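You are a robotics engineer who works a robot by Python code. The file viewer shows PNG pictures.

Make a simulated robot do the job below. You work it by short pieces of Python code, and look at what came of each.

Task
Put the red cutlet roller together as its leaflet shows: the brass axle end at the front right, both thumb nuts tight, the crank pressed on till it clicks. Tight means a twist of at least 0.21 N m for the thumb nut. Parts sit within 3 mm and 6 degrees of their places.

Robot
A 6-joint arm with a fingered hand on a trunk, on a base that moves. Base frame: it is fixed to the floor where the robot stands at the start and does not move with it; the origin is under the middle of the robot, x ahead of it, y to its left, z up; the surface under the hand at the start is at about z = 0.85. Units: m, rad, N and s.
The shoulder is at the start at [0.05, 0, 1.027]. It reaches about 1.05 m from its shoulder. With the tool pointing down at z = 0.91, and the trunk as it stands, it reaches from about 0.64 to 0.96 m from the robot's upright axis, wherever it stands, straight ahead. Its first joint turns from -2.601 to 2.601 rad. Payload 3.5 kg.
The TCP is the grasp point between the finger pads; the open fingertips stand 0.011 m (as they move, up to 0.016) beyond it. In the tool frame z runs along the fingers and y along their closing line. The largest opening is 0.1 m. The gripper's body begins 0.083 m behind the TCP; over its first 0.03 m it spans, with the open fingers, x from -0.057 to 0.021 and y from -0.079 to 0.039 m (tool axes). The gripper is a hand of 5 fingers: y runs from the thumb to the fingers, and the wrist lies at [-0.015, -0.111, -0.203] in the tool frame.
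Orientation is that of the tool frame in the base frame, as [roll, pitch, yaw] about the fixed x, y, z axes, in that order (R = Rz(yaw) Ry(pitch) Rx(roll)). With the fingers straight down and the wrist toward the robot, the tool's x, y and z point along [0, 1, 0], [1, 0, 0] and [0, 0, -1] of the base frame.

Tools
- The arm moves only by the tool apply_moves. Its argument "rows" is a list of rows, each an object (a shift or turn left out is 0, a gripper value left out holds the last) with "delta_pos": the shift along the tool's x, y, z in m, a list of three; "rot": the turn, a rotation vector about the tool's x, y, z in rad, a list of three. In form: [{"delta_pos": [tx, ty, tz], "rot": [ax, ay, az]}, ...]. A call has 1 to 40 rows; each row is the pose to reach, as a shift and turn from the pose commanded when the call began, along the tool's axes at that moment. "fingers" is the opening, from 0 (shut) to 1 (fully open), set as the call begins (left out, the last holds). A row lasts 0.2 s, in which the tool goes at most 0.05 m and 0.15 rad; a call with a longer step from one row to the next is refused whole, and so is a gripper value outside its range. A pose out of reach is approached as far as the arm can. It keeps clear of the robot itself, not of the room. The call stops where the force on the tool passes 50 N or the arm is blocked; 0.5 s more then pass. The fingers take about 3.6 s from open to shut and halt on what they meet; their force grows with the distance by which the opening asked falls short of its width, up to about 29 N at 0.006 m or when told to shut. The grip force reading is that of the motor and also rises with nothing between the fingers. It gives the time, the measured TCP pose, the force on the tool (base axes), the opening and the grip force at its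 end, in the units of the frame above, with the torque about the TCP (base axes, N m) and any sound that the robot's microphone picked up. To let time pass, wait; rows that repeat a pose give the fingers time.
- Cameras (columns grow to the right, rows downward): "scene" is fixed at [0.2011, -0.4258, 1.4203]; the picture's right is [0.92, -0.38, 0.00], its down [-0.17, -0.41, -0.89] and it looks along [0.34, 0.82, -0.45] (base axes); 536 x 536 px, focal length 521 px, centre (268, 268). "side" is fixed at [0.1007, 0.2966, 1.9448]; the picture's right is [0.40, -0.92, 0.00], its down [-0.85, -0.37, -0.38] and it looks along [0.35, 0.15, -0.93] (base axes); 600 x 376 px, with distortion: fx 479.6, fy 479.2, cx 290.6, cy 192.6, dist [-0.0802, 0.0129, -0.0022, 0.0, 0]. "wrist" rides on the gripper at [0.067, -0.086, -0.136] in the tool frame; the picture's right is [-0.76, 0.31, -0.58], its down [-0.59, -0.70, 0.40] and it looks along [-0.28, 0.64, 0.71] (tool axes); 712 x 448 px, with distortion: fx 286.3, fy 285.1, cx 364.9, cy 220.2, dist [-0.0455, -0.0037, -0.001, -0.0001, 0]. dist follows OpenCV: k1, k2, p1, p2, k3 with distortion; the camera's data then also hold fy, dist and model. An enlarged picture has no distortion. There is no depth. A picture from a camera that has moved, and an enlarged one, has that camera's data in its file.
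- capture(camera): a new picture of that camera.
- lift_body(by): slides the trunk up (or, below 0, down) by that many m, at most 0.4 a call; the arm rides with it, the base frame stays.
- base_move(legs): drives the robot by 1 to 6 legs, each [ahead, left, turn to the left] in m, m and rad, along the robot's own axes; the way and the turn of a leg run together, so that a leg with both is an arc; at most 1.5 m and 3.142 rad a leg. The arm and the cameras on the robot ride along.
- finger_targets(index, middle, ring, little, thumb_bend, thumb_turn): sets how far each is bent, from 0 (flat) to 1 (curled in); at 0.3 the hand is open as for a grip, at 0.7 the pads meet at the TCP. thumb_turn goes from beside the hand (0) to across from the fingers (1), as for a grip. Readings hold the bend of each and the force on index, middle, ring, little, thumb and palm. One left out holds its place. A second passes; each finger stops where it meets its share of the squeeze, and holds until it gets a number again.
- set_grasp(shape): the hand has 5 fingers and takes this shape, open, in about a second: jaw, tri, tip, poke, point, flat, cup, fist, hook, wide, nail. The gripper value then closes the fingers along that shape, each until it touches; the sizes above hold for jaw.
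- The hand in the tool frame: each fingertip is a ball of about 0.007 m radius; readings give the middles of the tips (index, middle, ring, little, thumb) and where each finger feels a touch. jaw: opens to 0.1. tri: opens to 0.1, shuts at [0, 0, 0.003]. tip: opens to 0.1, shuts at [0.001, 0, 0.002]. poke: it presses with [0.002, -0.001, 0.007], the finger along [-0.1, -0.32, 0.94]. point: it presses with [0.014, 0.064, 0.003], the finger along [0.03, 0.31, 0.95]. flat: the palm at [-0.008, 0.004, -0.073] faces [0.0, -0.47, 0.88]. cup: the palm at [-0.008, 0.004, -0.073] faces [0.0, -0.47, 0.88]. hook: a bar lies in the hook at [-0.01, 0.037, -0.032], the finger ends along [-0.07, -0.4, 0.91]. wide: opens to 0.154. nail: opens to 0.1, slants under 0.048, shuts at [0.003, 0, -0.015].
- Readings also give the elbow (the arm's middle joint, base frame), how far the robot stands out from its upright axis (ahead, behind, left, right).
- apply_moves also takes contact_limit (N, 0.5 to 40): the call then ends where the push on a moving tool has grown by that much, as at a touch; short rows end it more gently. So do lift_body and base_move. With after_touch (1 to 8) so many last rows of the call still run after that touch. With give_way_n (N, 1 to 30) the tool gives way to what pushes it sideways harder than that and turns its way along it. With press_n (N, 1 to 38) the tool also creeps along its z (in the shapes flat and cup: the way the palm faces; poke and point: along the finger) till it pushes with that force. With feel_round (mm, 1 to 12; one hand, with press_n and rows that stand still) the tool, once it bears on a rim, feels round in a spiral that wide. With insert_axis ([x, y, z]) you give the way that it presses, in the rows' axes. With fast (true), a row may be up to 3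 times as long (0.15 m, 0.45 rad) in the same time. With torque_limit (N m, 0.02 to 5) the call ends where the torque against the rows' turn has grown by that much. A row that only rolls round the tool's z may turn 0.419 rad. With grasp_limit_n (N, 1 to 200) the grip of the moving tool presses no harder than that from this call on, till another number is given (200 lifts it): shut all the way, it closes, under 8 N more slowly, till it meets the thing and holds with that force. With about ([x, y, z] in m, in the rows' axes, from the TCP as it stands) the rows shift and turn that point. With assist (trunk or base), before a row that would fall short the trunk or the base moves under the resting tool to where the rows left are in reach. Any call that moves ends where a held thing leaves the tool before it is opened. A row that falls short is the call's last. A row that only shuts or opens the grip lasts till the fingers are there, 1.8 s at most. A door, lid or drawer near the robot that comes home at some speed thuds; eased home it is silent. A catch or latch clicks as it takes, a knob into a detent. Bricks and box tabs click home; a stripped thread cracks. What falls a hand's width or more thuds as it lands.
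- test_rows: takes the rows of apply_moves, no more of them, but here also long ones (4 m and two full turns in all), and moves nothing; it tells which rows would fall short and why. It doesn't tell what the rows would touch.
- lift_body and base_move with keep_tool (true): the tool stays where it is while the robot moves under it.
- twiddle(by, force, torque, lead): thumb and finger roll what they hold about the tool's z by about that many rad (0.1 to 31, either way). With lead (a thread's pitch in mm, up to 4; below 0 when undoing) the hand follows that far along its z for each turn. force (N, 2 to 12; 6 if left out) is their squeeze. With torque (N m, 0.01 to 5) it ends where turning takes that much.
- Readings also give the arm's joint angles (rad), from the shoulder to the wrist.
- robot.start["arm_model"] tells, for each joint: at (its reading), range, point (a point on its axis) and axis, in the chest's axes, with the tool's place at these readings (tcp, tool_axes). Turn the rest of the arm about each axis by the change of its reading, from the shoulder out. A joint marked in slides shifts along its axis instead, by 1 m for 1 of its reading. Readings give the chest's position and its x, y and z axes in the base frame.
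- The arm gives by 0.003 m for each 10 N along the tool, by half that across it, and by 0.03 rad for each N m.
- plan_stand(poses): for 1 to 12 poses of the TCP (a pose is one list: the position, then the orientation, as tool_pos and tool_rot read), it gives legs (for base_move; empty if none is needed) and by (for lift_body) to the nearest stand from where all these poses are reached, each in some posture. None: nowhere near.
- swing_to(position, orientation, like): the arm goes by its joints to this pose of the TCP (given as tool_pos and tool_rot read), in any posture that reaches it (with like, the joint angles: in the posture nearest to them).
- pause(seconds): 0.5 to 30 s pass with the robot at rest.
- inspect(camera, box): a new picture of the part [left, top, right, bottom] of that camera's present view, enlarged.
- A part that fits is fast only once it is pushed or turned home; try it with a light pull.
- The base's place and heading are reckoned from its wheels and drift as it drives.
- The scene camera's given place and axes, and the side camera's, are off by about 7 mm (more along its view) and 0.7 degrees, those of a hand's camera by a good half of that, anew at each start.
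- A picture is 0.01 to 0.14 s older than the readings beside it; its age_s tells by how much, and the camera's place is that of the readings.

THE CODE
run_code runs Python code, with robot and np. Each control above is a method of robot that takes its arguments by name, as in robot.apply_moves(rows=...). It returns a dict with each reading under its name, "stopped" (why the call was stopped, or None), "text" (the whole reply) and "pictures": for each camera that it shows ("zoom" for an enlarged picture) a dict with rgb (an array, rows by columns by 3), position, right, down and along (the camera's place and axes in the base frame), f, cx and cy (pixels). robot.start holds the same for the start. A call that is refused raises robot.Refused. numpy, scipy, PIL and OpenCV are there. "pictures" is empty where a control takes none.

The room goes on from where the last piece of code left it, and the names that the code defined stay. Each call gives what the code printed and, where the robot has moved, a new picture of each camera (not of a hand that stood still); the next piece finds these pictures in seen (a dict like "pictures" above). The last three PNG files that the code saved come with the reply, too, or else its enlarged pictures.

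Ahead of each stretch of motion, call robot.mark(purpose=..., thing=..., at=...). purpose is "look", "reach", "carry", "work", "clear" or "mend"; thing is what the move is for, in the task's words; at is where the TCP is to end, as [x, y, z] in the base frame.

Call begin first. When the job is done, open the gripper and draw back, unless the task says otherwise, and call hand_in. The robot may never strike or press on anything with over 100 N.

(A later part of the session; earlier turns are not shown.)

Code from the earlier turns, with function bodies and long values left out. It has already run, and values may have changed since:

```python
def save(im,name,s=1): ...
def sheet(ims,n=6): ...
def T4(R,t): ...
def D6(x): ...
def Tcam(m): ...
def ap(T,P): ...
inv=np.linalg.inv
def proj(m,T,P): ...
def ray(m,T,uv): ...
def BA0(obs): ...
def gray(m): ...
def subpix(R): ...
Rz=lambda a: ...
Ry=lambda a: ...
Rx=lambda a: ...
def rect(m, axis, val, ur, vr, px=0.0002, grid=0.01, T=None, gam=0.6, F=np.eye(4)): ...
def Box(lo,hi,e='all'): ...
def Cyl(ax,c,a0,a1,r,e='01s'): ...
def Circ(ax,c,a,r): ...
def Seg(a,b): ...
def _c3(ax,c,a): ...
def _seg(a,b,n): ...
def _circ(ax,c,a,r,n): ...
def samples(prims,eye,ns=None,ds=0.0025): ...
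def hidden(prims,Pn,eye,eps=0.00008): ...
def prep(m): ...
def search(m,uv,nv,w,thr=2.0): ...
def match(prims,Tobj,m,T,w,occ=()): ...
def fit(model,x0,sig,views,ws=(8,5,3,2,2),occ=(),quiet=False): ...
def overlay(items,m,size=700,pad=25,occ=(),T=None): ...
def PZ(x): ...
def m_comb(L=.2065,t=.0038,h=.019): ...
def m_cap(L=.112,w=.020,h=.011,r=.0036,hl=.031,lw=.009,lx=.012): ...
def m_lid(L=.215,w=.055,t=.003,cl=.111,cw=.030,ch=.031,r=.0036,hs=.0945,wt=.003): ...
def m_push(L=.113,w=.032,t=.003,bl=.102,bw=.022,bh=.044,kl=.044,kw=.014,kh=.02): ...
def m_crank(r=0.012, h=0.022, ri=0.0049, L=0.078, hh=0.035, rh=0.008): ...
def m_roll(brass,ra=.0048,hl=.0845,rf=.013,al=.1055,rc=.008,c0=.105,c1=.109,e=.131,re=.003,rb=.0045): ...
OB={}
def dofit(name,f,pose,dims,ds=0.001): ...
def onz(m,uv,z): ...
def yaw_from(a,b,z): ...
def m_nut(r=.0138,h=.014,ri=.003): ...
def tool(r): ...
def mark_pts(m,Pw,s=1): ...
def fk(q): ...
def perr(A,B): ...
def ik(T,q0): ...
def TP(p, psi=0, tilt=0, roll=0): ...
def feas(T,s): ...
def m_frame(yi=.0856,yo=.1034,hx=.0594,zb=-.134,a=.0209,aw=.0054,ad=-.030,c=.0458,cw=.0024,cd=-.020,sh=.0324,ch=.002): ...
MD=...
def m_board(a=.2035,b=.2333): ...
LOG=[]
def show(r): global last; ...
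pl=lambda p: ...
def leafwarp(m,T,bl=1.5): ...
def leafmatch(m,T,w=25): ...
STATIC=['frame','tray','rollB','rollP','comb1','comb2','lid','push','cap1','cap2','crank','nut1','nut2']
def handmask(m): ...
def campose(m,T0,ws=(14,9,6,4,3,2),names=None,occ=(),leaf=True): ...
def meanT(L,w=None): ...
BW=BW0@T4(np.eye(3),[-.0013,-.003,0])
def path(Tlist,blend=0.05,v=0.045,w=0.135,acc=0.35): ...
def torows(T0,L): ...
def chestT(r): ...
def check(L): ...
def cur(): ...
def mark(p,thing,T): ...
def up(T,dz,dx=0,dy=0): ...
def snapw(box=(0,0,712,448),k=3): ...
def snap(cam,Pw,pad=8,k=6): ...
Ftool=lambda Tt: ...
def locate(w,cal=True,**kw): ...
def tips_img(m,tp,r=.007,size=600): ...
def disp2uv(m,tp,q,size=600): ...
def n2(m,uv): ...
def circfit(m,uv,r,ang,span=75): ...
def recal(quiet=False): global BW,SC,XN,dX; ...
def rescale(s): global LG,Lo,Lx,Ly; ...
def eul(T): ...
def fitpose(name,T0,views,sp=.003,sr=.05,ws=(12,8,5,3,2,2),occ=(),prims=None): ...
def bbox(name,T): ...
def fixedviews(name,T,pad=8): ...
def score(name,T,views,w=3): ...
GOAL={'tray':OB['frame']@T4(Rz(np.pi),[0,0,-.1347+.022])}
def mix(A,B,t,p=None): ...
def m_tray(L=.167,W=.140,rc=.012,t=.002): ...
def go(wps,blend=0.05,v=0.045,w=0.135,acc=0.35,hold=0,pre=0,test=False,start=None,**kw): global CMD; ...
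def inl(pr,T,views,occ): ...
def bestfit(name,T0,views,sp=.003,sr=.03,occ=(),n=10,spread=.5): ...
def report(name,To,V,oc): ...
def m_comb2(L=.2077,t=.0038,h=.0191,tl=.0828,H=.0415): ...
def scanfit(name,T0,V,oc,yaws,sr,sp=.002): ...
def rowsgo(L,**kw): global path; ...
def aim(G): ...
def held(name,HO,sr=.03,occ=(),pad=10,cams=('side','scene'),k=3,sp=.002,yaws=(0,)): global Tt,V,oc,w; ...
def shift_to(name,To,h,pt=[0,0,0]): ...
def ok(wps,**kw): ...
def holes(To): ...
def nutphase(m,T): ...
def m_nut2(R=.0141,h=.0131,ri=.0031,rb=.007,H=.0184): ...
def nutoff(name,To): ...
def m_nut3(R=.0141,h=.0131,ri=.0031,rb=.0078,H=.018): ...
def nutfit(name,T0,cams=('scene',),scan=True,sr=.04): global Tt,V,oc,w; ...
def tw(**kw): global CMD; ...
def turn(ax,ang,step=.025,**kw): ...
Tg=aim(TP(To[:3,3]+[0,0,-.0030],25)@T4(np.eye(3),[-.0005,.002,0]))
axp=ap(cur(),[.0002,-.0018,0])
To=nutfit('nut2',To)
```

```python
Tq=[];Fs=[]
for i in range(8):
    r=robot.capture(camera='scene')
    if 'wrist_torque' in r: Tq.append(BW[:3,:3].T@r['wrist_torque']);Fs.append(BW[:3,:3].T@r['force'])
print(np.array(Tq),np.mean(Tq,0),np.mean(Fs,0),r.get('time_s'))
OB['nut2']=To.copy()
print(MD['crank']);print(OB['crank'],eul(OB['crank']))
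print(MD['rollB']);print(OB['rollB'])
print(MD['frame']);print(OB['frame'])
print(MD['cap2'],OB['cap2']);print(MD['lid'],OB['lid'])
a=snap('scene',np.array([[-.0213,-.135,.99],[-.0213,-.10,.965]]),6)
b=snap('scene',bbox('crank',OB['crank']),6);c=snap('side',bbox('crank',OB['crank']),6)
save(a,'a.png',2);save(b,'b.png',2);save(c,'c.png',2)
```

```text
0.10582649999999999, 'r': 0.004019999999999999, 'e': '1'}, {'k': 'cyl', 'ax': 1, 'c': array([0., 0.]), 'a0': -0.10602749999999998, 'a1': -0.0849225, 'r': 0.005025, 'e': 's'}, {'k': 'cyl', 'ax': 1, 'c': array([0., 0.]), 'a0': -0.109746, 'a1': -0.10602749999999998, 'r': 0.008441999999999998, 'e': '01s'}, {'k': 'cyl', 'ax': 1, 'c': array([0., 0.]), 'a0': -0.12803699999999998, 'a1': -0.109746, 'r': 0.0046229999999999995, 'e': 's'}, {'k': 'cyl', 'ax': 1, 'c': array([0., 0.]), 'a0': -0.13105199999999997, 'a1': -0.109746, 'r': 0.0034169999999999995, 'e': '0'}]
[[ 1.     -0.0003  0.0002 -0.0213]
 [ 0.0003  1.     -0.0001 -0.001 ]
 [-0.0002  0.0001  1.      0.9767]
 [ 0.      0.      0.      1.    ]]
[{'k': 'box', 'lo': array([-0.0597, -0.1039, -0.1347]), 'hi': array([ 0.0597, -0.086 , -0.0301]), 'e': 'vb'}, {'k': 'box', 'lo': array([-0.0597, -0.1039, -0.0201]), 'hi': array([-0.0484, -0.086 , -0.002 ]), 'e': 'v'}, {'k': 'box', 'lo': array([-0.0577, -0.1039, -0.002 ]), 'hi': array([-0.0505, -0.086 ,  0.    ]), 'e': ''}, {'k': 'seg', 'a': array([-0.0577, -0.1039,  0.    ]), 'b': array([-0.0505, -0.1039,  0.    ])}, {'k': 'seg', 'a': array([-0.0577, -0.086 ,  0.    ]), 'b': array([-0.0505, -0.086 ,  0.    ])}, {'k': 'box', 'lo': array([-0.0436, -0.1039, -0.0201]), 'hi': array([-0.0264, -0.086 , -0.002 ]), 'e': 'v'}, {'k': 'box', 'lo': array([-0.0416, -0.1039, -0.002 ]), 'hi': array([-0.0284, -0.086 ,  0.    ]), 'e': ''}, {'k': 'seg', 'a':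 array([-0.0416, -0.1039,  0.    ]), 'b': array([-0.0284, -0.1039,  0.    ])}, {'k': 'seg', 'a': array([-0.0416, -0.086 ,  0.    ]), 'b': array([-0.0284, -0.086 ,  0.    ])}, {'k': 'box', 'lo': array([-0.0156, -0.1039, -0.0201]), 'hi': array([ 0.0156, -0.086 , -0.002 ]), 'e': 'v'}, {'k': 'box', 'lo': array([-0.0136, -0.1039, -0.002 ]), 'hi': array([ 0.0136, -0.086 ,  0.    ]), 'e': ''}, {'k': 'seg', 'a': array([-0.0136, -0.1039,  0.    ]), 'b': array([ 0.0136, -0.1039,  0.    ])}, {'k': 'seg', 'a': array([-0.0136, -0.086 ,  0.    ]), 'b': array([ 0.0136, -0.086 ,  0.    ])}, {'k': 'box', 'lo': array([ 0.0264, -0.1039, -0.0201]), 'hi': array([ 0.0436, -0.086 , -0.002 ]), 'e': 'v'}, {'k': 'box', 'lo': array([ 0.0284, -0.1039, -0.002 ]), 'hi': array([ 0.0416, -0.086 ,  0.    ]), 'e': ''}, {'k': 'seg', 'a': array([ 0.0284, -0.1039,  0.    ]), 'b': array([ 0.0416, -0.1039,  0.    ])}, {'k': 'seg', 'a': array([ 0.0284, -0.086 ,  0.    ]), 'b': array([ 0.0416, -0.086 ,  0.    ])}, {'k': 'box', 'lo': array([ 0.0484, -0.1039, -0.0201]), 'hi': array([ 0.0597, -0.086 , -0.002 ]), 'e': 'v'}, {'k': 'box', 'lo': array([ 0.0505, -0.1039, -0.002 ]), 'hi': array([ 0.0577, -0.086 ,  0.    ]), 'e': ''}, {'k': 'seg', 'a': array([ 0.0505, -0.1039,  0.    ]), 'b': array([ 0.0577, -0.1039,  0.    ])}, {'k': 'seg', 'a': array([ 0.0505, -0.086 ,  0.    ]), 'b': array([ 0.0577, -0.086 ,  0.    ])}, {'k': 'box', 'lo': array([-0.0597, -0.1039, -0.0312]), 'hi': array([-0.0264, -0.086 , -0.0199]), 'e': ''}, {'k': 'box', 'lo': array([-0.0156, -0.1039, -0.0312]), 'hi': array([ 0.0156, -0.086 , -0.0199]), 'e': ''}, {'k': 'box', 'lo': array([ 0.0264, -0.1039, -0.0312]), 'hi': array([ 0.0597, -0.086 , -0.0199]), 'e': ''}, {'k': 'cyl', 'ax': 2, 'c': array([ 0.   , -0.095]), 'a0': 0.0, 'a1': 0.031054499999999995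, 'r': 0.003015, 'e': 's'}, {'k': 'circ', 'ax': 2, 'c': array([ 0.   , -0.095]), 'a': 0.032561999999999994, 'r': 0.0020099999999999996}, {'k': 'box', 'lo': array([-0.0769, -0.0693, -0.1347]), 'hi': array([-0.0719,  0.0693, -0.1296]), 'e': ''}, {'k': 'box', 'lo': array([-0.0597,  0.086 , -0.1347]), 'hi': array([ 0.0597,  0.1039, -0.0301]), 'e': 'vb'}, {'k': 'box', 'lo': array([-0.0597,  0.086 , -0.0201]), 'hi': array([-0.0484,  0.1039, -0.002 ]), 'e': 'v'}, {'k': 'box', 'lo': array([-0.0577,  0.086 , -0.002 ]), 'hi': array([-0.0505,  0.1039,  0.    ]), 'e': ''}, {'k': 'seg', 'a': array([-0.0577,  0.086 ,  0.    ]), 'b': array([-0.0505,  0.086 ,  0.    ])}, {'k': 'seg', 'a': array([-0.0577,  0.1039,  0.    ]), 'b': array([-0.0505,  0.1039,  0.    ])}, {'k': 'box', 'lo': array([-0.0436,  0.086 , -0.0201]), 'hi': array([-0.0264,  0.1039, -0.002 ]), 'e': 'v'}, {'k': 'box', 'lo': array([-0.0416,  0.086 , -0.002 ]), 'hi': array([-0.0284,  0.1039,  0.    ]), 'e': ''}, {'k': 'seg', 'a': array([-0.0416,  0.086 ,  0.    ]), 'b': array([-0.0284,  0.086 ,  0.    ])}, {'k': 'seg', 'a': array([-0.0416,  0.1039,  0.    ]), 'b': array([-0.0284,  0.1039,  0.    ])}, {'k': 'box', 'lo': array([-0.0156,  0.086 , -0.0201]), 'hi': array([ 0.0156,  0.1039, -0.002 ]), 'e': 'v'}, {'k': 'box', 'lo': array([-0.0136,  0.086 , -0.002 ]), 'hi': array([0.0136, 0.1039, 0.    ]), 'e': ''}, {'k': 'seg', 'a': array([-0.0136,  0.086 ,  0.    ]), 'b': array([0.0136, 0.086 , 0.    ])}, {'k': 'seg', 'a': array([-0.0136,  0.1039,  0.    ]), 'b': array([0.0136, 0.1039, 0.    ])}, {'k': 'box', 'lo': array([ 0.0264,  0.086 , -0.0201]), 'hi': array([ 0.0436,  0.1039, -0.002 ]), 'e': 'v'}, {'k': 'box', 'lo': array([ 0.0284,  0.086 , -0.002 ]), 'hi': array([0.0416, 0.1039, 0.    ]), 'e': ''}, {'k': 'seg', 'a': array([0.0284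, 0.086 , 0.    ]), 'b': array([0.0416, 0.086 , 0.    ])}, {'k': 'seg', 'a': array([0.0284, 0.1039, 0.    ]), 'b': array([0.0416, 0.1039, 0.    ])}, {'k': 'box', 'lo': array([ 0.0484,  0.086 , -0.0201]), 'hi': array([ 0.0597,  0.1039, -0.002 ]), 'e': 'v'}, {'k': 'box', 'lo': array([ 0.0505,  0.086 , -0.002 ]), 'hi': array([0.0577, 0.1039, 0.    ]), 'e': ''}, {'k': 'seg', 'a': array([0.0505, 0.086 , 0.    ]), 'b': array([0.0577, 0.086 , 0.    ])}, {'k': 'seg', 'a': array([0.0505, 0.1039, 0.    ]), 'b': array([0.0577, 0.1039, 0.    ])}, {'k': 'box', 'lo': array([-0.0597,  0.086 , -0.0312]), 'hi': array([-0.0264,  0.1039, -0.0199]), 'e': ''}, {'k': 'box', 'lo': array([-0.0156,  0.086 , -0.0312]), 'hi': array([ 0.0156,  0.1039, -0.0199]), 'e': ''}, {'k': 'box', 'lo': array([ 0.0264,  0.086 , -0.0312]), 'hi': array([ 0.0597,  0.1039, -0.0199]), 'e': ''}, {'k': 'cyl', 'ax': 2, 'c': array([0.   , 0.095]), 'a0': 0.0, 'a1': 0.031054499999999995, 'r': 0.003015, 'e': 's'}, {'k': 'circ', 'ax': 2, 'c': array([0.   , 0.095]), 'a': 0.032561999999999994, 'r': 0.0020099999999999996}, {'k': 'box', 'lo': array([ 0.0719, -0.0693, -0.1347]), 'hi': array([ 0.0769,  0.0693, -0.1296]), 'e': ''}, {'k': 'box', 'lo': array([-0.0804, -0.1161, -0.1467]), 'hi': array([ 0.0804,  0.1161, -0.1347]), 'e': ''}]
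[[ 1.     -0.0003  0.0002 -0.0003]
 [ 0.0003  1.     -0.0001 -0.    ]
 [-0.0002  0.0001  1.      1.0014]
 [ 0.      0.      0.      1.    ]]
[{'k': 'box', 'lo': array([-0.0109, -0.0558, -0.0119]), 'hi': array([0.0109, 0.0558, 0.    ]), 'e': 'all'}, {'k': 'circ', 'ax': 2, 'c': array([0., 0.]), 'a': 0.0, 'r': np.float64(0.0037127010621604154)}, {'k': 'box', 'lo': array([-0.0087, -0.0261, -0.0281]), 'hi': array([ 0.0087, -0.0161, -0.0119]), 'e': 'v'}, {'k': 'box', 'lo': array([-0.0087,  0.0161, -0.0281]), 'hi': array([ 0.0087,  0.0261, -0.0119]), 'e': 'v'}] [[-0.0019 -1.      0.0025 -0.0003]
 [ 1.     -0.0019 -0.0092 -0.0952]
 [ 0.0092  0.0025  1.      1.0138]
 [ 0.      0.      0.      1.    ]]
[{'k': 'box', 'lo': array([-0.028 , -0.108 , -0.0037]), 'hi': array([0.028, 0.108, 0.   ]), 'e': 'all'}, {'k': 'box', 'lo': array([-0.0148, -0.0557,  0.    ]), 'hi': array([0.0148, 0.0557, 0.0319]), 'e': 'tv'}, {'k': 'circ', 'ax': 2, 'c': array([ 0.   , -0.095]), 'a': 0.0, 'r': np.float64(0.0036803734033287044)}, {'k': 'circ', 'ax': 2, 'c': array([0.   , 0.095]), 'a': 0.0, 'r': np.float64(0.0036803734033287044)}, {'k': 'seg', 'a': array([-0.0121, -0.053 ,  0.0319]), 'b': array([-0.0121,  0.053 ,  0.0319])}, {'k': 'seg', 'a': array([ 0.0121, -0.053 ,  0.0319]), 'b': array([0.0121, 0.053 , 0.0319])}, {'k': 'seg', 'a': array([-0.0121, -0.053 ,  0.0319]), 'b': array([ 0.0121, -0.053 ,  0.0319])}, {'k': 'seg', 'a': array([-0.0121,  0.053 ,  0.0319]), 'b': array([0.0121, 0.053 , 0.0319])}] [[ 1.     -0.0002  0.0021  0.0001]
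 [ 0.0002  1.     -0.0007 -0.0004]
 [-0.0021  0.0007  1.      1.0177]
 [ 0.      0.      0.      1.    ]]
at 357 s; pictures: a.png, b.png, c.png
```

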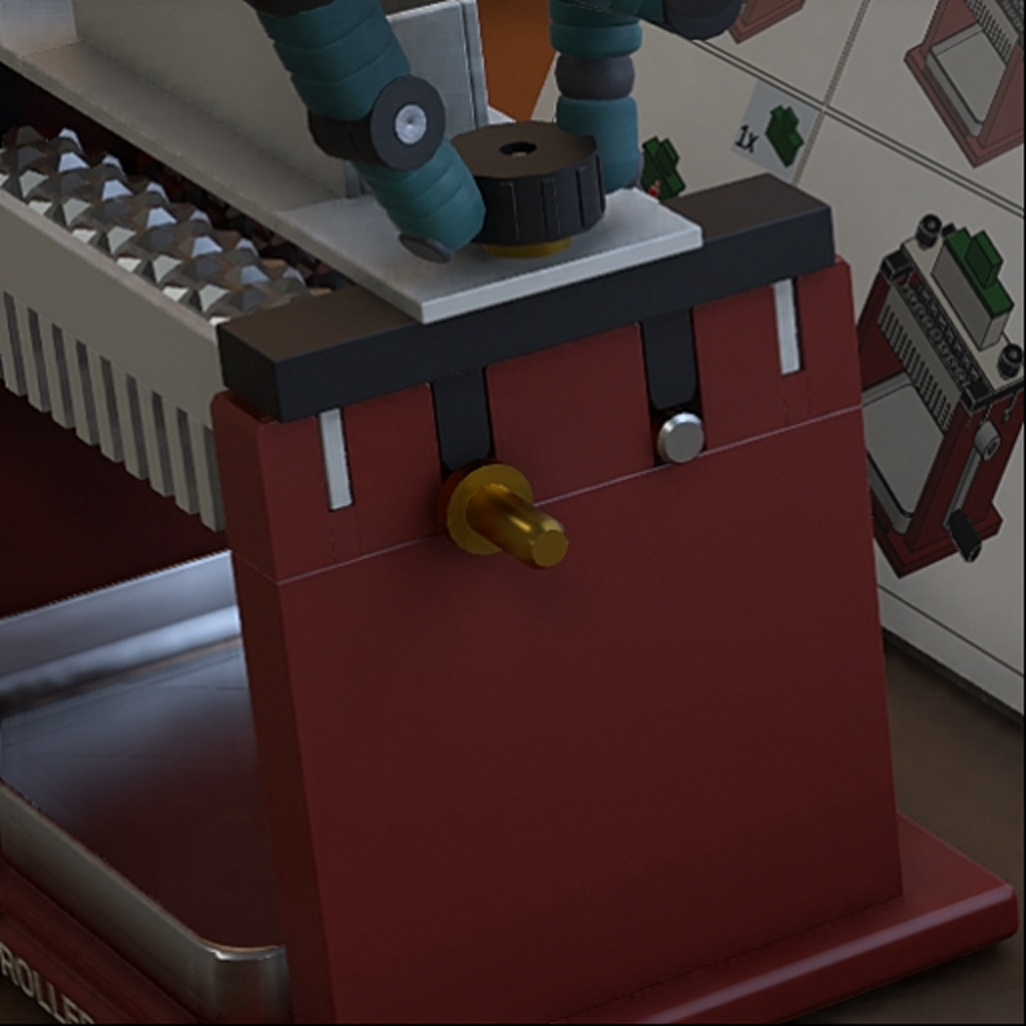

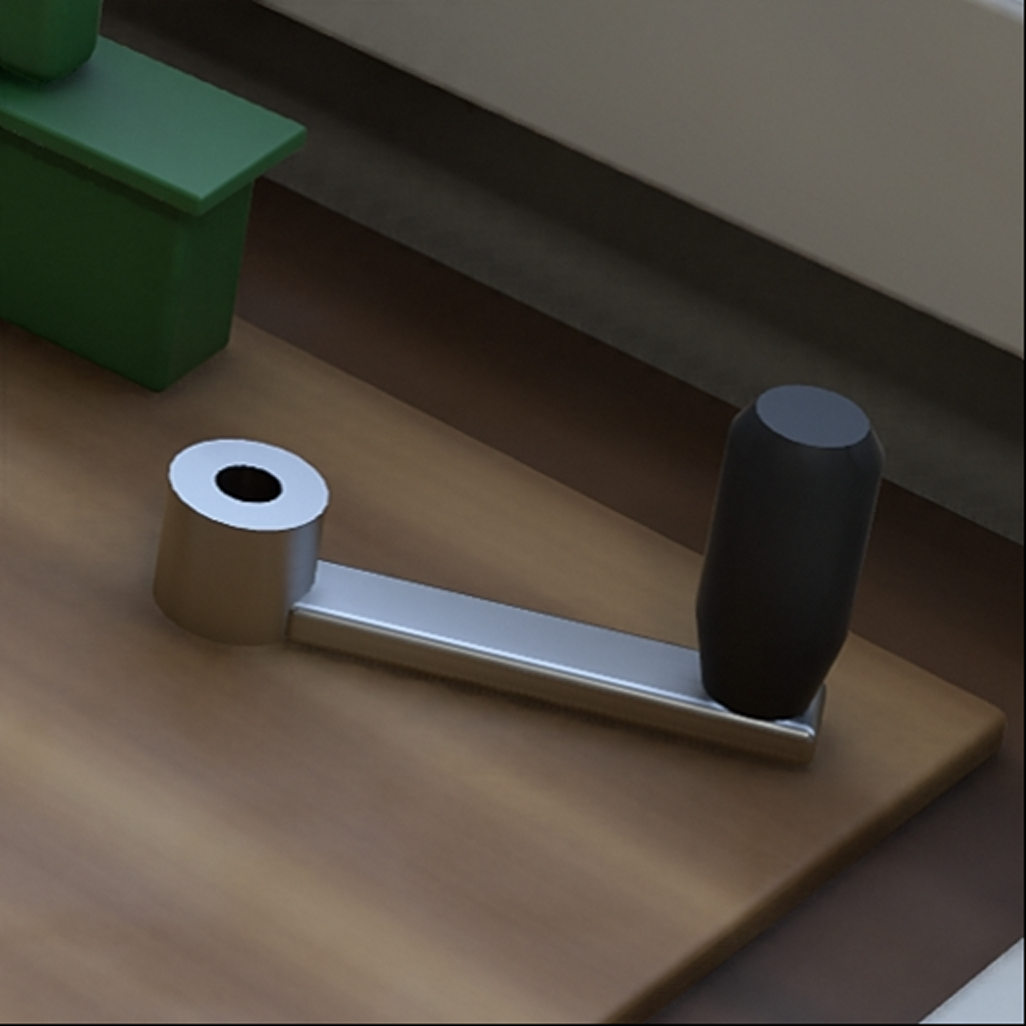

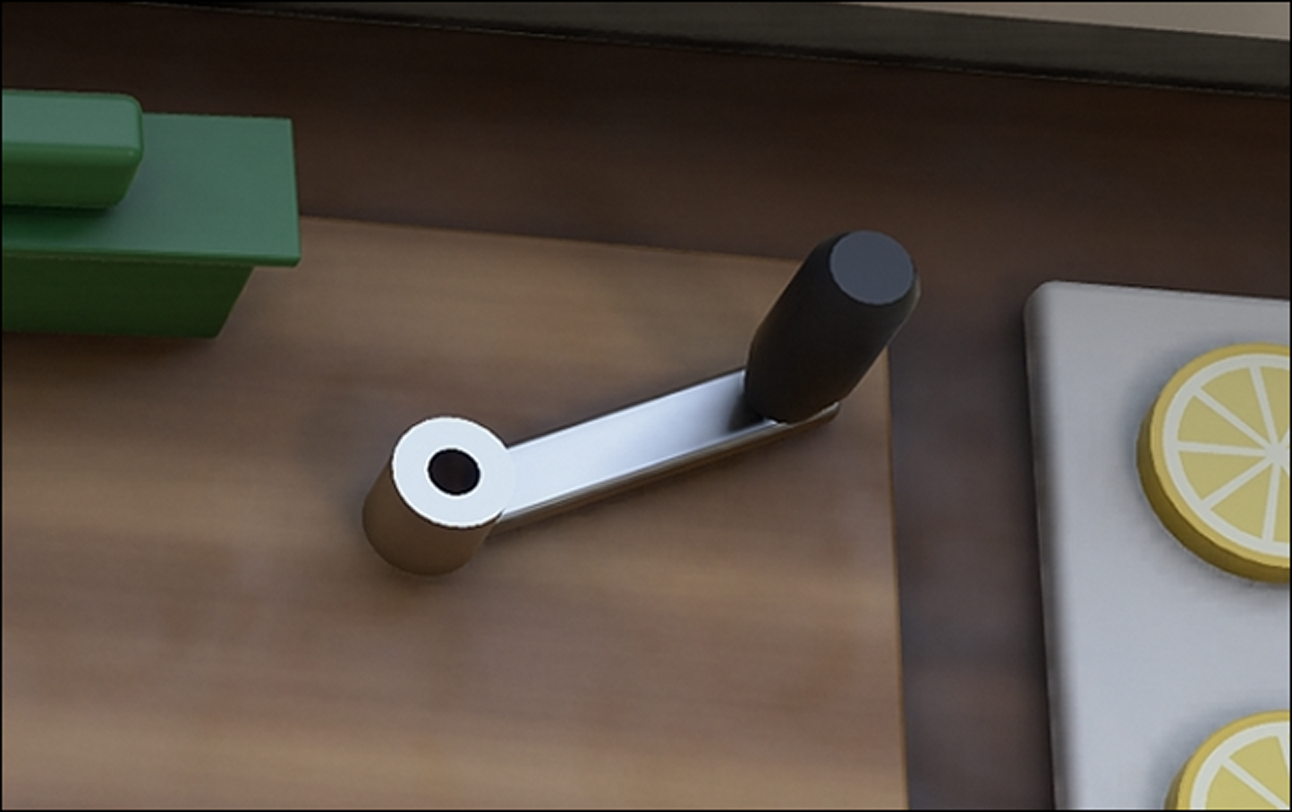

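```python
print(np.array(Tq),np.mean(Tq,0),np.mean(Fs,0),r.get('time_s'))
print(MD['crank']);print(OB['crank'],eul(OB['crank']))
print(MD['push'])
for sh in ('tri','tip','jaw'):
    Ls=[l for l in LOG if l.get('shape')==sh]
    seenop=set()
    for l in Ls:
        k=round(l['opening'],2)
        if k in seenop: continue
        seenop.add(k);print(sh,l['opening'],l['grasp_force'],l['bend'],l['fingertips'],l['finger forces'])
print(robot.start['arm_model'])
```

```text
[] nan nan None
[{'k': 'cyl', 'ax': 2, 'c': array([0., 0.]), 'a0': np.float64(-0.02202420040463162), 'a1': 0.0, 'r': np.float64(0.011954829557304156), 'e': '01s'}, {'k': 'circ', 'ax': 2, 'c': array([0., 0.]), 'a': 0.0, 'r': np.float64(0.004942185921919816)}, {'k': 'circ', 'ax': 2, 'c': array([0.078, 0.   ]), 'a': np.float64(0.034925939452109714), 'r': np.float64(0.007961088203863)}, {'k': 'cyl', 'ax': 2, 'c': array([0.078, 0.   ]), 'a0': 0.0, 'a1': np.float64(0.028895939452109717), 'r': 0.0105525, 'e': 's'}, {'k': 'box', 'lo': array([ 0.   , -0.007, -0.022]), 'hi': array([ 0.086,  0.007, -0.016]), 'e': ''}]
[[ 0.4265  0.9045  0.      0.2334]
 [-0.9045  0.4265 -0.     -0.6063]
 [-0.      0.      1.      0.8819]
 [ 0.      0.      0.      1.    ]] [-64.75   0.     0.  ]
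[{'k': 'box', 'lo': array([-0.0158, -0.0567, -0.0035]), 'hi': array([0.0158, 0.0567, 0.    ]), 'e': 'all'}, {'k': 'box', 'lo': array([-0.0104, -0.0515, -0.0431]), 'hi': array([ 0.0104,  0.0515, -0.0035]), 'e': 'vb'}, {'k': 'box', 'lo': array([-0.007 , -0.0221,  0.    ]), 'hi': array([0.007 , 0.0221, 0.0201]), 'e': ''}]
tri 0.1001 0.0 [0.32, 0.31, 0.91, 0.92, 0.3, 0.99] [[0.0093, 0.0553, 0.0003], [-0.0084, 0.0552, 0.0038], [-0.0255, -0.0151, -0.036], [-0.0342, -0.015, -0.042], [0.0005, -0.0569, 0.0028]] [0.0, 0.0, 0.0, 0.0, 0.0, 0.1]
tri 0.0498 0.1 [0.51, 0.51, 0.94, 0.96, 0.5, 1.0] [[0.009, 0.0307, 0.0039], [-0.0095, 0.0306, 0.0032], [-0.0244, -0.0161, -0.0405], [-0.0338, -0.0165, -0.0489], [-0.0005, -0.032, 0.0019]] [0.1, 0.0, 0.0, 0.0, 0.0, 0.1]
tri 0.0244 28.4 [0.58, 0.59, 0.97, 1.0, 0.57, 1.0] [[0.0075, 0.0207, 0.0039], [-0.0108, 0.0207, 0.0041], [-0.0227, -0.0183, -0.0457], [-0.0323, -0.0169, -0.055], [-0.0002, -0.0224, 0.0035]] [14.4, 13.8, 0.0, 0.0, 27.8, 0.1]
tri 0.0267 29.2 [0.6, 0.6, 0.97, 1.0, 0.56, 1.0] [[0.0078, 0.0201, 0.0043], [-0.0086, 0.02, 0.0022], [-0.0242, -0.0188, -0.0473], [-0.0311, -0.0181, -0.0573], [0.0001, -0.024, 0.0029]] [13.5, 13.1, 0.1, 0.0, 26.7, 0.0]
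tri 0.0439 0.0 [0.52, 0.52, 0.95, 0.99, 0.52, 1.0] [[0.0099, 0.0287, 0.0045], [-0.0082, 0.0291, 0.004], [-0.023, -0.0169, -0.0439], [-0.0338, -0.0169, -0.0549], [-0.0002, -0.0305, 0.003]] [0.0, 0.0, 0.0, 0.1, 0.0, 0.1]
tri 0.0 28.2 [0.71, 0.71, 0.97, 1.0, 0.69, 1.0] [[0.0084, 0.0039, 0.0004], [-0.0081, 0.0042, 0.0032], [-0.0227, -0.0177, -0.0464], [-0.0312, -0.0177, -0.056], [0.0004, -0.0079, 0.0034]] [12.9, 14.6, 0.0, 0.0, 27.3, 0.1]
tri 0.0127 0.0 [0.65, 0.66, 0.94, 0.97, 0.65, 1.0] [[0.0086, 0.0128, 0.0039], [-0.0099, 0.0126, 0.004], [-0.0235, -0.0167, -0.0425], [-0.0329, -0.0173, -0.0499], [0.0003, -0.0147, 0.003]] [0.0, 0.0, 0.1, 0.0, 0.0, 0.0]
tip 0.1002 0.0 [0.31, 0.87, 0.94, 0.96, 0.3, 0.99] [[0.0013, 0.0545, -0.0009], [-0.0099, -0.0104, -0.0258], [-0.0241, -0.0172, -0.0418], [-0.0325, -0.0163, -0.0488], [0.0003, -0.0572, 0.003]] [0.0, 0.0, 0.0, 0.0, 0.0, 0.0]
tip 0.0497 0.1 [0.5, 0.91, 0.93, 0.96, 0.53, 1.0] [[0.0008, 0.0305, 0.0039], [-0.0091, -0.0119, -0.0316], [-0.0241, -0.0179, -0.0412], [-0.0335, -0.0164, -0.0483], [-0.0001, -0.0291, 0.0028]] [0.0, 0.0, 0.0, 0.1, 0.1, 0.0]
tip 0.0336 0.1 [0.51, 0.91, 0.94, 0.96, 0.54, 1.0] [[0.0002, 0.0268, 0.0039], [-0.0091, -0.0119, -0.0316], [-0.0241, -0.0179, -0.0412], [-0.0332, -0.0161, -0.0494], [-0.0001, -0.0291, 0.0028]] [0.0, 0.0, 0.1, 0.1, 0.0, 0.0]
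tip 0.0211 9.9 [0.64, 0.95, 0.97, 1.0, 0.58, 1.0] [[0.001, 0.0136, 0.0024], [-0.009, -0.0149, -0.0378], [-0.023, -0.0175, -0.0463], [-0.0317, -0.0164, -0.055], [-0.0001, -0.0225, 0.0024]] [7.9, 0.0, 0.0, 0.1, 7.9, 0.0]
tip 0.0383 0.0 [0.57, 0.94, 0.94, 0.97, 0.55, 1.0] [[0.0005, 0.0221, 0.0043], [-0.0088, -0.0132, -0.0361], [-0.0245, -0.0172, -0.0427], [-0.0324, -0.0167, -0.0503], [0.0012, -0.0284, 0.0034]] [0.0, 0.1, 0.0, 0.1, 0.6, 0.0]
tip 0.0137 27.5 [0.64, 1.0, 1.0, 1.0, 0.6, 1.0] [[0.0007, 0.0153, 0.0031], [-0.0076, -0.0153, -0.0493], [-0.0229, -0.0207, -0.0555], [-0.0322, -0.0167, -0.0619], [-0.0005, -0.0191, 0.0024]] [29.7, 0.0, 0.1, 0.1, 28.1, 0.1]
jaw 0.1 0.0 [0.3, 0.3, 0.3, 0.3, 0.3, 0.98] [[0.0052, 0.0544, 0.0002], [-0.0115, 0.0572, 0.004], [-0.028, 0.057, 0.0007], [-0.0427, 0.0531, -0.0211], [0.0005, -0.0579, 0.003]] [0.1, 0.1, 0.1, 0.1, 0.1, 0.1]
jaw 0.0227 0.0 [0.61, 0.61, 0.6, 0.61, 0.61, 1.0] [[0.0064, 0.0189, 0.0042], [-0.0107, 0.0191, 0.0042], [-0.0266, 0.0206, 0.0014], [-0.0425, 0.0215, -0.0125], [-0.0003, -0.0199, 0.003]] [0.1, 0.0, 0.0, 0.0, 0.0, 0.0]
jaw 0.0002 29.2 [0.71, 0.71, 0.71, 0.72, 0.7, 1.0] [[0.0058, 0.0059, 0.0021], [-0.0116, 0.0056, 0.0035], [-0.0271, 0.0035, 0.0], [-0.0423, 0.0035, -0.0121], [0.0016, -0.006, 0.002]] [14.9, 7.2, 2.0, 0.0, 23.7, 0.0]
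jaw 0.0053 0.0 [0.69, 0.7, 0.71, 0.72, 0.68, 1.0] [[0.0056, 0.0081, 0.0019], [-0.0082, 0.0066, 0.0024], [-0.0263, 0.0054, -0.0002], [-0.0438, 0.0056, -0.0115], [0.002, -0.0094, 0.0029]] [0.0, 0.1, 0.0, 0.0, 0.5, 0.0]
{'at': [-1.5139, 2.04465, 0.0, 0.16389, -0.6901, -1.91079, 1.2315], 'range': [[-2.56563, 2.56563], [0.66323, 2.40855], [0.0, 0.0], [0.0, 0.33161], [-2.86234, 2.86234], [-2.00713, 2.00713], [-3.00197, 3.00197]], 'point': [[0.0515, -0.0017, -0.1298], [0.0518, -0.002, 0.0002], [0.0703, 0.3175, 0.1651], [0.0797, 0.4807, 0.2493], [0.0797, 0.4807, 0.2493], [0.0849, 0.5695, 0.2951], [0.1239, 0.5696, 0.2431]], 'axis': [[-0.0017, 0.0019, -1.0], [0.9984, -0.0569, -0.0018], [0.0, 0.0, 0.0], [0.0514, 0.8875, 0.458], [0.0514, 0.8875, 0.458], [0.7543, -0.3351, 0.5645], [0.5999, 0.0024, -0.8001]], 'slides': [False, False, False, True, False, False, False], 'tcp': [0.1956, 0.5851, 0.092], 'tool_axes': [[0.0005, 1.0, 0.0034], [1.0, -0.0005, -0.0024], [-0.0024, 0.0034, -1.0]]}
at 357 s; pictures: none, as the robot has not moved
```

```python
STATIC.append('nut2')
GOAL['crank']=T4(np.array([[0,0,-1.],[1,0,0],[0,-1,0]]).T,ap(OB['rollB'],[0,-.10975-.022,0]))
Tg=TP(OB['crank'][:3,3]+[0,0,-.0045],25.25)@T4(np.eye(3),[.0003,.0005,0])
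Hc=up(Tg,.045)
mark('clear','thumb nut',up(cur(),.04))
go([],hold=1,fingers=.4)
Tc=cur()
wps=[up(Tc,.055),mix(Tc,Hc,.4,[.07,-.29,1.07]),up(Hc,.05,-.015,.01),Hc]
if ok(wps,blend=[.035,.15,.045]):
    mark('reach','crank',Tg)
    go(wps,blend=[.035,.15,.045])
    show(robot.set_grasp(shape='tri'))
    w=snapw();Tt=locate(w,leaf=False,cal=False)
    V=fixedviews('crank',OB['crank'])+[w];oc=[(MD['push'],OB['push'])]
    To=fitpose('crank',OB['crank'],V[1:],sp=.002,sr=[.003,.003,.02],occ=oc)
    save(sheet([overlay([(MD['crank'],To),(MD['push'],OB['push'])],m,pad=50,occ=oc) for m in V[1:]],2),'a.png')
```

```text
t 358.3 stop: None | W [   2.6  -94.9 1031.4] psi,tilt,roll [ 3.6  -0.19  0.28] F_W [ 0.9 -0.6  0.1] Tq_W [-0.003  0.022 -0.   ] open 0.0421 gf 0.1 ff [0.0, 0.1, 0.0, 0.1, 0.0, 0.1]
   > mean force: [0.36, 0.47, 0.43]
   > joints allow a turn about the tool's z of: [1.571, -1.571]
   meas-cmd [-0.3 -0.  -0.3 -0.9 -1.1 -5. ]
 rows 17 q end [-0.0064  1.5079  0.      0.3101  0.4885 -1.0564 -0.8917] margin [1.701  0.6509 0.0215 2.3738 0.8505 2.1103]
every row is in reach

t 362.9 stop: None | W [ 232.8 -606.2  921.6] psi,tilt,roll [25.03 -0.01  0.12] F_W [0.5 0.9 0.2] Tq_W [ 0.006 -0.013  0.02 ] open 0.0421 gf 0.0 ff [0.0, 0.0, 0.0, 0.1, 0.1, 0.0]
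   > joints allow a turn about the tool's z of: [1.745, -0.175]
   meas-cmd [-0.9 -0.4 -0.7  1.9  0.7 -3.8]
t 363.8 stop: None | W [ 232.2 -606.3  921.3] psi,tilt,roll [25.03 -0.01  0.12] F_W [0.3 0.1 0.1] Tq_W [0.013 0.006 0.04 ] open 0.0978 gf 0.1 ff [0.0, 0.0, 0.1, 0.0, 0.1, 0.0]
 campose leaf 0 {'push': (184, 0.49), 'crank': (84, 0.31), 'board': (23, 0.17)} d [-0.   0.9 -0.7  3.5 -0.1  0.3] sd [0.37 0.38 0.16 1.64 1.66 0.49]
 vis tool [ 231.3 -606.1  921.2] minus cmd [-1.9 -0.1 -0.8  4.1 -1.3 -1.1] minus read [-0.5 -0.2  0.2  2.4 -1.9  1.9]
 n [(100, 100, 0.1), (84, 89, 0.27)] sd*1e3 [0.04 0.08 0.1  2.6  1.51 2.61]
  crank [ 233.3 -606.3  881.9] ypr [-64.71   0.     0.03]
at 364 s; pictures: scene, wrist, side, a.png
```

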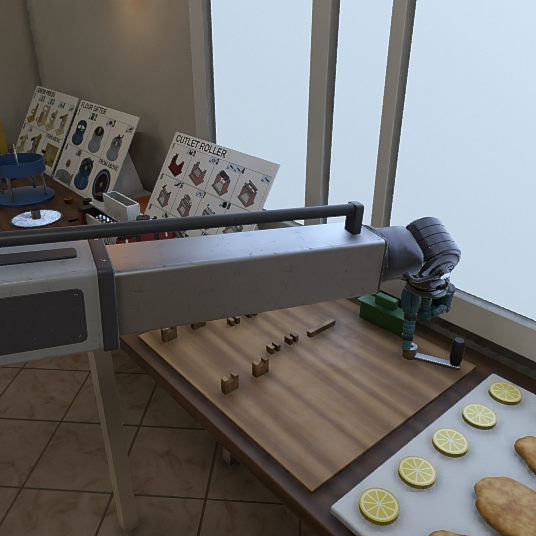

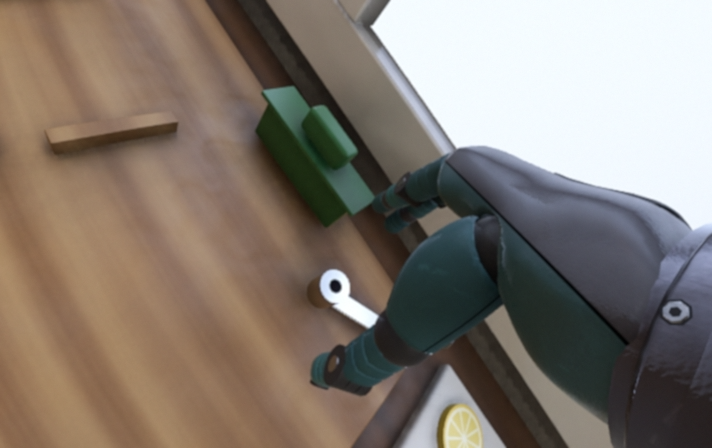

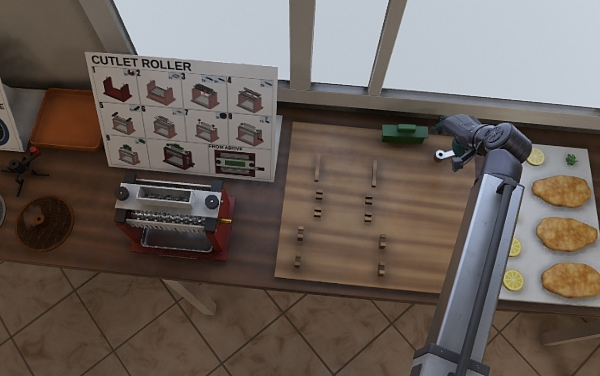

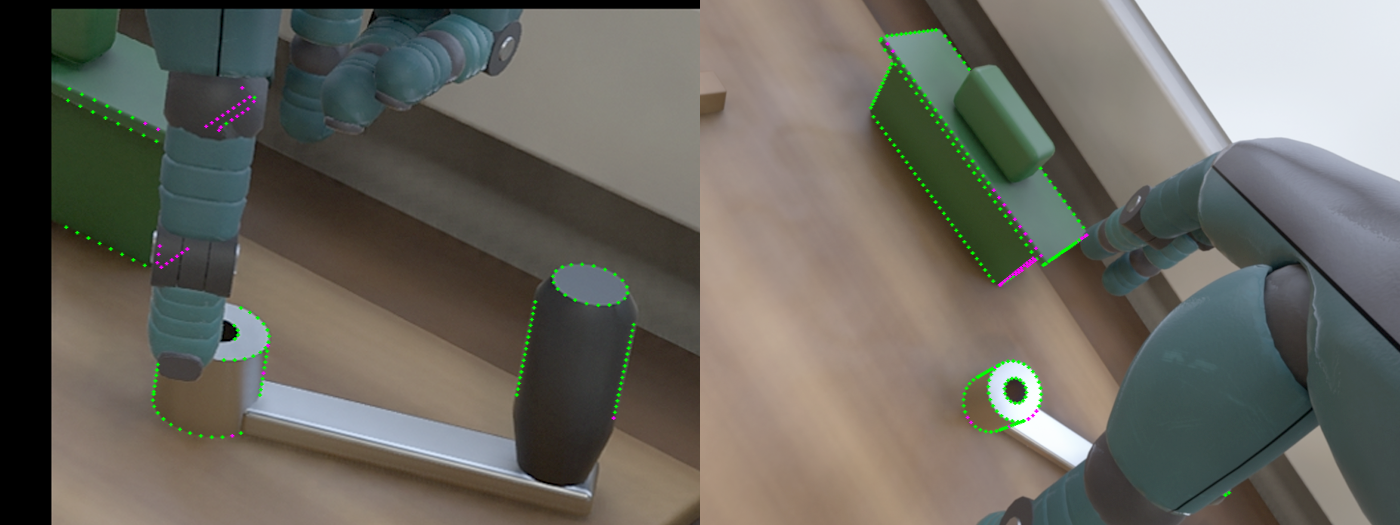

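```python
OB['crank']=To.copy()
Tg=TP(OB['crank'][:3,3]+[0,0,-.0045],25.25)@T4(np.eye(3),[.0003,.0012,0])
Ta=aim(Tg);Tc=cur()
Ta[:3,3]=Tg[:3,3]+.6*(Ta[:3,3]-Tg[:3,3])
A=T4(Ta[:3,:3],[Ta[0,3],Ta[1,3],Tc[2,3]-.003])
L=[mix(Tc,A,(i+1)/10) for i in range(10)]+path([A,Ta],v=.012)
mark('reach','crank',Tg)
rowsgo(L,fingers=.37,grasp_limit_n=200)
print(last['fingertips'])
w=snapw();Tt=locate(w,leaf=False,cal=False)
print('hub in tool',np.round((inv(Tt)@OB['crank'])[:3,3]*1000,1))
s=snap('scene',bbox('crank',OB['crank']),25)
save(sheet([overlay([(MD['crank'],OB['crank']),(MD['push'],OB['push'])],m,pad=90) for m in (s,w)],2),'a.png')
```

```text
t 368.8 stop: None | W [ 233.4 -605.8  875.9] psi,tilt,roll [25.03 -0.01  0.12] F_W [ 1.1 -0.9  0.2] Tq_W [-0.016 -0.016 -0.01 ] open 0.0359 gf 0.0 ff [0.0, 0.0, 0.1, 0.0, 0.1, 0.1]
   > joints allow a turn about the tool's z of: [1.745, -0.175]
   meas-cmd [-2.1 -0.3 -1.9  4.   0.  -4.3]
[[0.008, 0.0256, 0.004], [-0.0093, 0.0264, 0.0039], [-0.0233, -0.0166, -0.0408], [-0.0324, -0.0159, -0.0479], [-0.0003, -0.0268, 0.0033]]
 campose leaf 0 {'push': (179, 0.5), 'crank': (99, 0.29), 'board': (15, 0.47)} d [ 0.8  1.3 -1.   2.9 -1.6 -0.7] sd [0.39 0.28 0.1  1.44 2.12 0.71]
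 vis tool [ 232.5 -606.3  877.2] minus cmd [-1.9 -0.6  0.3  5.8 -0.3 -1.4] minus read [-0.6 -1.   0.6  1.9 -0.3  2.8]
hub in tool [-0.4  0.7 -4.7]
at 369 s; pictures: scene, wrist, side, a.png
```

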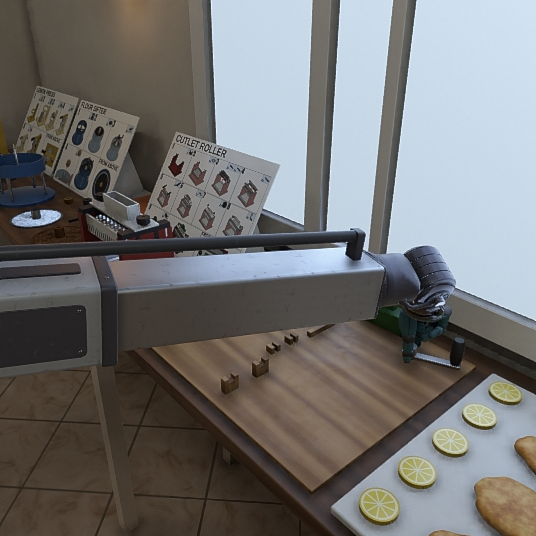

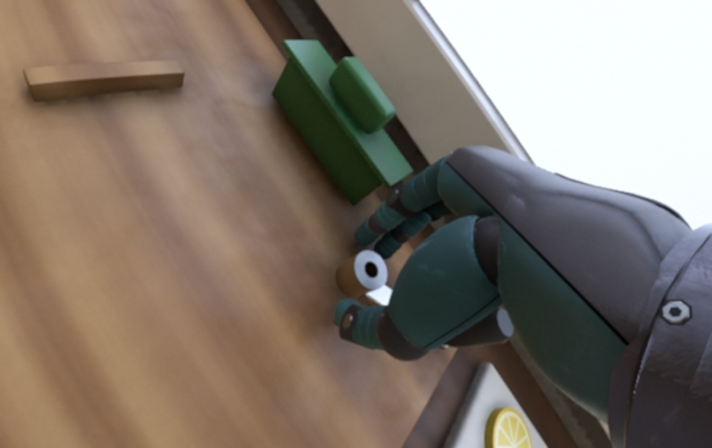

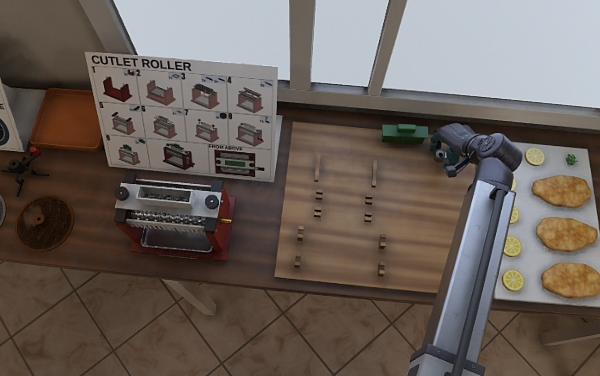

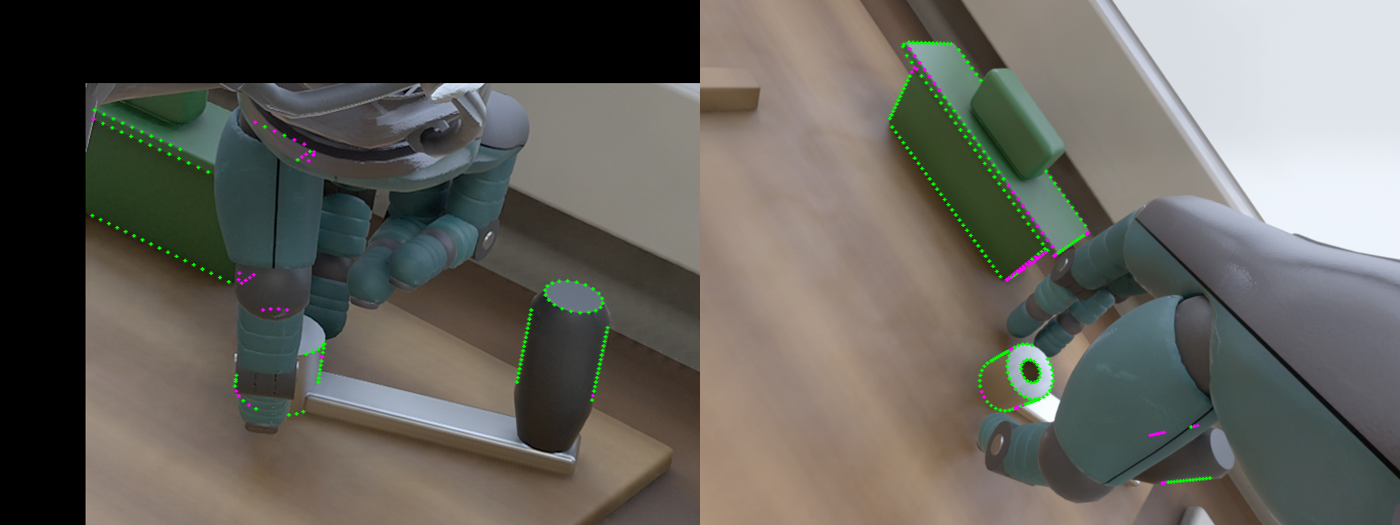

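```python
go([],hold=1,fingers=.11,grasp_limit_n=24)
print(last['fingertips'])
STATIC.remove('crank')
HO0=inv(Tt)@OB['crank']
w=snapw();Tt=locate(w,leaf=False,cal=False,occ=[(MD['crank'],OB['crank'])])
s=snap('scene',bbox('crank',OB['crank']),8);V=[s,w]
To=fitpose('crank',OB['crank'],V,sp=.002,sr=.02)
HOv=inv(Tt)@To;print(HOv)
save(sheet([overlay([(MD['crank'],To)],m,pad=60) for m in V],2),'a.png')
Tp=GOAL['crank']@inv(HOv);print(Tp)
Hh=up(Tp,0,0,-.033);Tc=cur()
wps=[up(Tc,.07,-.005),mix(Tc,Hh,.45,[.12,-.46,1.04]),mix(Tc,Hh,1,[-.015,-.24,1.02]),Hh]
ok(wps,blend=[.04,.12,.06])
L=path([Tc]+wps,blend=[.04,.12,.06])
for T in L:
    print(np.round(T[:3,3],3),'wrist',np.round(ap(T,[-.015,-.111,-.203]),3),'handle',np.round(ap(T@HOv,[.088,0,.03]),3),'armend',np.round(ap(T@HOv,[.088,0,-.022]),3))
ok(wps+[Tp],blend=[.04,.12,.06,.005])
```

```text
t 370.3 stop: None | W [ 233.3 -605.6  875.8] psi,tilt,roll [25.03 -0.01  0.12] F_W [-0.7  0.2 -0.6] Tq_W [-0.01   0.035  0.01 ] open 0.0129 gf 11.5 ff [10.1, 8.9, 0.1, 0.0, 18.6, 0.1]
   > mean force: [0.0, -0.09, 0.27]
   > touch: [[0.0054, 0.0071, 0.0032], [-0.0093, 0.0092, 0.0025], -, -, [-0.0021, -0.0117, 0.0025]]
   > joints allow a turn about the tool's z of: [1.745, -0.175]
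   meas-cmd [-1.1 -0.  -1.1  3.2  0.  -3.4]
[[0.0081, 0.0115, 0.003], [-0.01, 0.0145, 0.003], [-0.0232, -0.0191, -0.0467], [-0.0312, -0.0177, -0.0561], [-0.0003, -0.0161, 0.0021]]
 campose leaf 0 {'push': (191, 0.33), 'board': (16, 0.3)} d [-0.9 -0.6 -1.3 -4.9  4.7  0.3] sd [0.38 0.35 0.2  1.79 1.86 0.76]
 vis tool [ 232.  -605.3  877.4] minus cmd [-1.9  0.3  1.  -1.1 -0.9 -8.6] minus read [-1.2 -0.1  0.8 -4.5 -1.2 -4.9]
 n [(67, 85, 0.38), (63, 81, 0.33)] sd*1e3 [0.05 0.13 0.16 6.15 2.85 2.25]
  crank [ 234.2 -607.5  881.2] ypr [-63.22   0.32  -0.19]
[[-0.9993  0.0363 -0.007  -0.0029]
 [ 0.0363  0.9993  0.0031  0.0011]
 [ 0.0071  0.0028 -1.     -0.0038]
 [ 0.      0.      0.      1.    ]]
[[ 0.0363  0.9993  0.0028 -0.0223]
 [ 0.007  -0.0031  1.     -0.1289]
 [ 0.9993 -0.0363 -0.0071  0.9796]
 [ 0.      0.      0.      1.    ]]
 rows 18 q end [-0.45    1.1675  0.      0.0437  1.914  -0.8474 -0.5002] margin [2.1156 0.5042 0.0209 0.9483 0.7484 2.0892]
every row is in reach

[ 0.233 -0.606  0.888] wrist [ 0.139 -0.666  1.091] handle [ 0.276 -0.686  0.921] armend [ 0.275 -0.686  0.869]
[ 0.231 -0.605  0.915] wrist [ 0.137 -0.666  1.118] handle [ 0.274 -0.686  0.948] armend [ 0.273 -0.686  0.896]
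[ 0.221 -0.594  0.951] wrist [ 0.128 -0.665  1.152] handle [ 0.263 -0.677  0.98 ] armend [ 0.262 -0.674  0.928]
[ 0.201 -0.568  0.97 ] wrist [ 0.112 -0.66   1.164] handle [ 0.241 -0.655  0.987] armend [ 0.239 -0.646  0.936]
[ 0.182 -0.542  0.987] wrist [ 0.095 -0.655  1.171] handle [ 0.219 -0.632  0.992] armend [ 0.216 -0.616  0.942]
[ 0.162 -0.516  1.004] wrist [ 0.077 -0.648  1.175] handle [ 0.197 -0.606  0.996] armend [ 0.193 -0.585  0.949]
[ 0.142 -0.489  1.018] wrist [ 0.058 -0.639  1.174] handle [ 0.174 -0.579  0.998] armend [ 0.169 -0.551  0.955]
[ 0.123 -0.461  1.028] wrist [ 0.038 -0.626  1.167] handle [ 0.151 -0.548  0.996] armend [ 0.146 -0.515  0.956]
[ 0.103 -0.431  1.033] wrist [ 0.017 -0.61   1.154] handle [ 0.128 -0.515  0.99 ] armend [ 0.123 -0.477  0.955]
[ 0.083 -0.4    1.034] wrist [-0.005 -0.59   1.134] handle [ 0.104 -0.479  0.981] armend [ 0.099 -0.437  0.95 ]
[ 0.064 -0.368  1.032] wrist [-0.028 -0.566  1.11 ] handle [ 0.08  -0.44   0.968] armend [ 0.076 -0.394  0.943]
[ 0.044 -0.336  1.029] wrist [-0.052 -0.539  1.086] handle [ 0.057 -0.399  0.957] armend [ 0.053 -0.351  0.938]
[ 0.024 -0.304  1.026] wrist [-0.076 -0.51   1.06 ] handle [ 0.033 -0.358  0.946] armend [ 0.03  -0.308  0.933]
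[ 0.004 -0.271  1.023] wrist [-0.102 -0.477  1.035] handle [ 0.009 -0.316  0.937] armend [ 0.008 -0.264  0.93 ]
[-0.012 -0.232  1.013] wrist [-0.122 -0.436  1.008] handle [-0.01  -0.269  0.923] armend [-0.01  -0.217  0.921]
[-0.019 -0.196  0.997] wrist [-0.131 -0.399  0.988] handle [-0.018 -0.23   0.906] armend [-0.018 -0.178  0.906]
[-0.021 -0.172  0.985] wrist [-0.133 -0.375  0.975] handle [-0.02  -0.206  0.894] armend [-0.02  -0.154  0.894]
[-0.022 -0.162  0.98 ] wrist [-0.134 -0.365  0.97 ] handle [-0.021 -0.196  0.889] armend [-0.021 -0.144  0.889]
 rows 19 q end [-0.5171  1.1716  0.      0.0489  1.9573 -0.7882 -0.5251] margin [2.0485 0.5067 0.0208 0.905  0.7481 2.0891]
every row is in reach
at 370 s; pictures: scene, wrist, side, a.png
```

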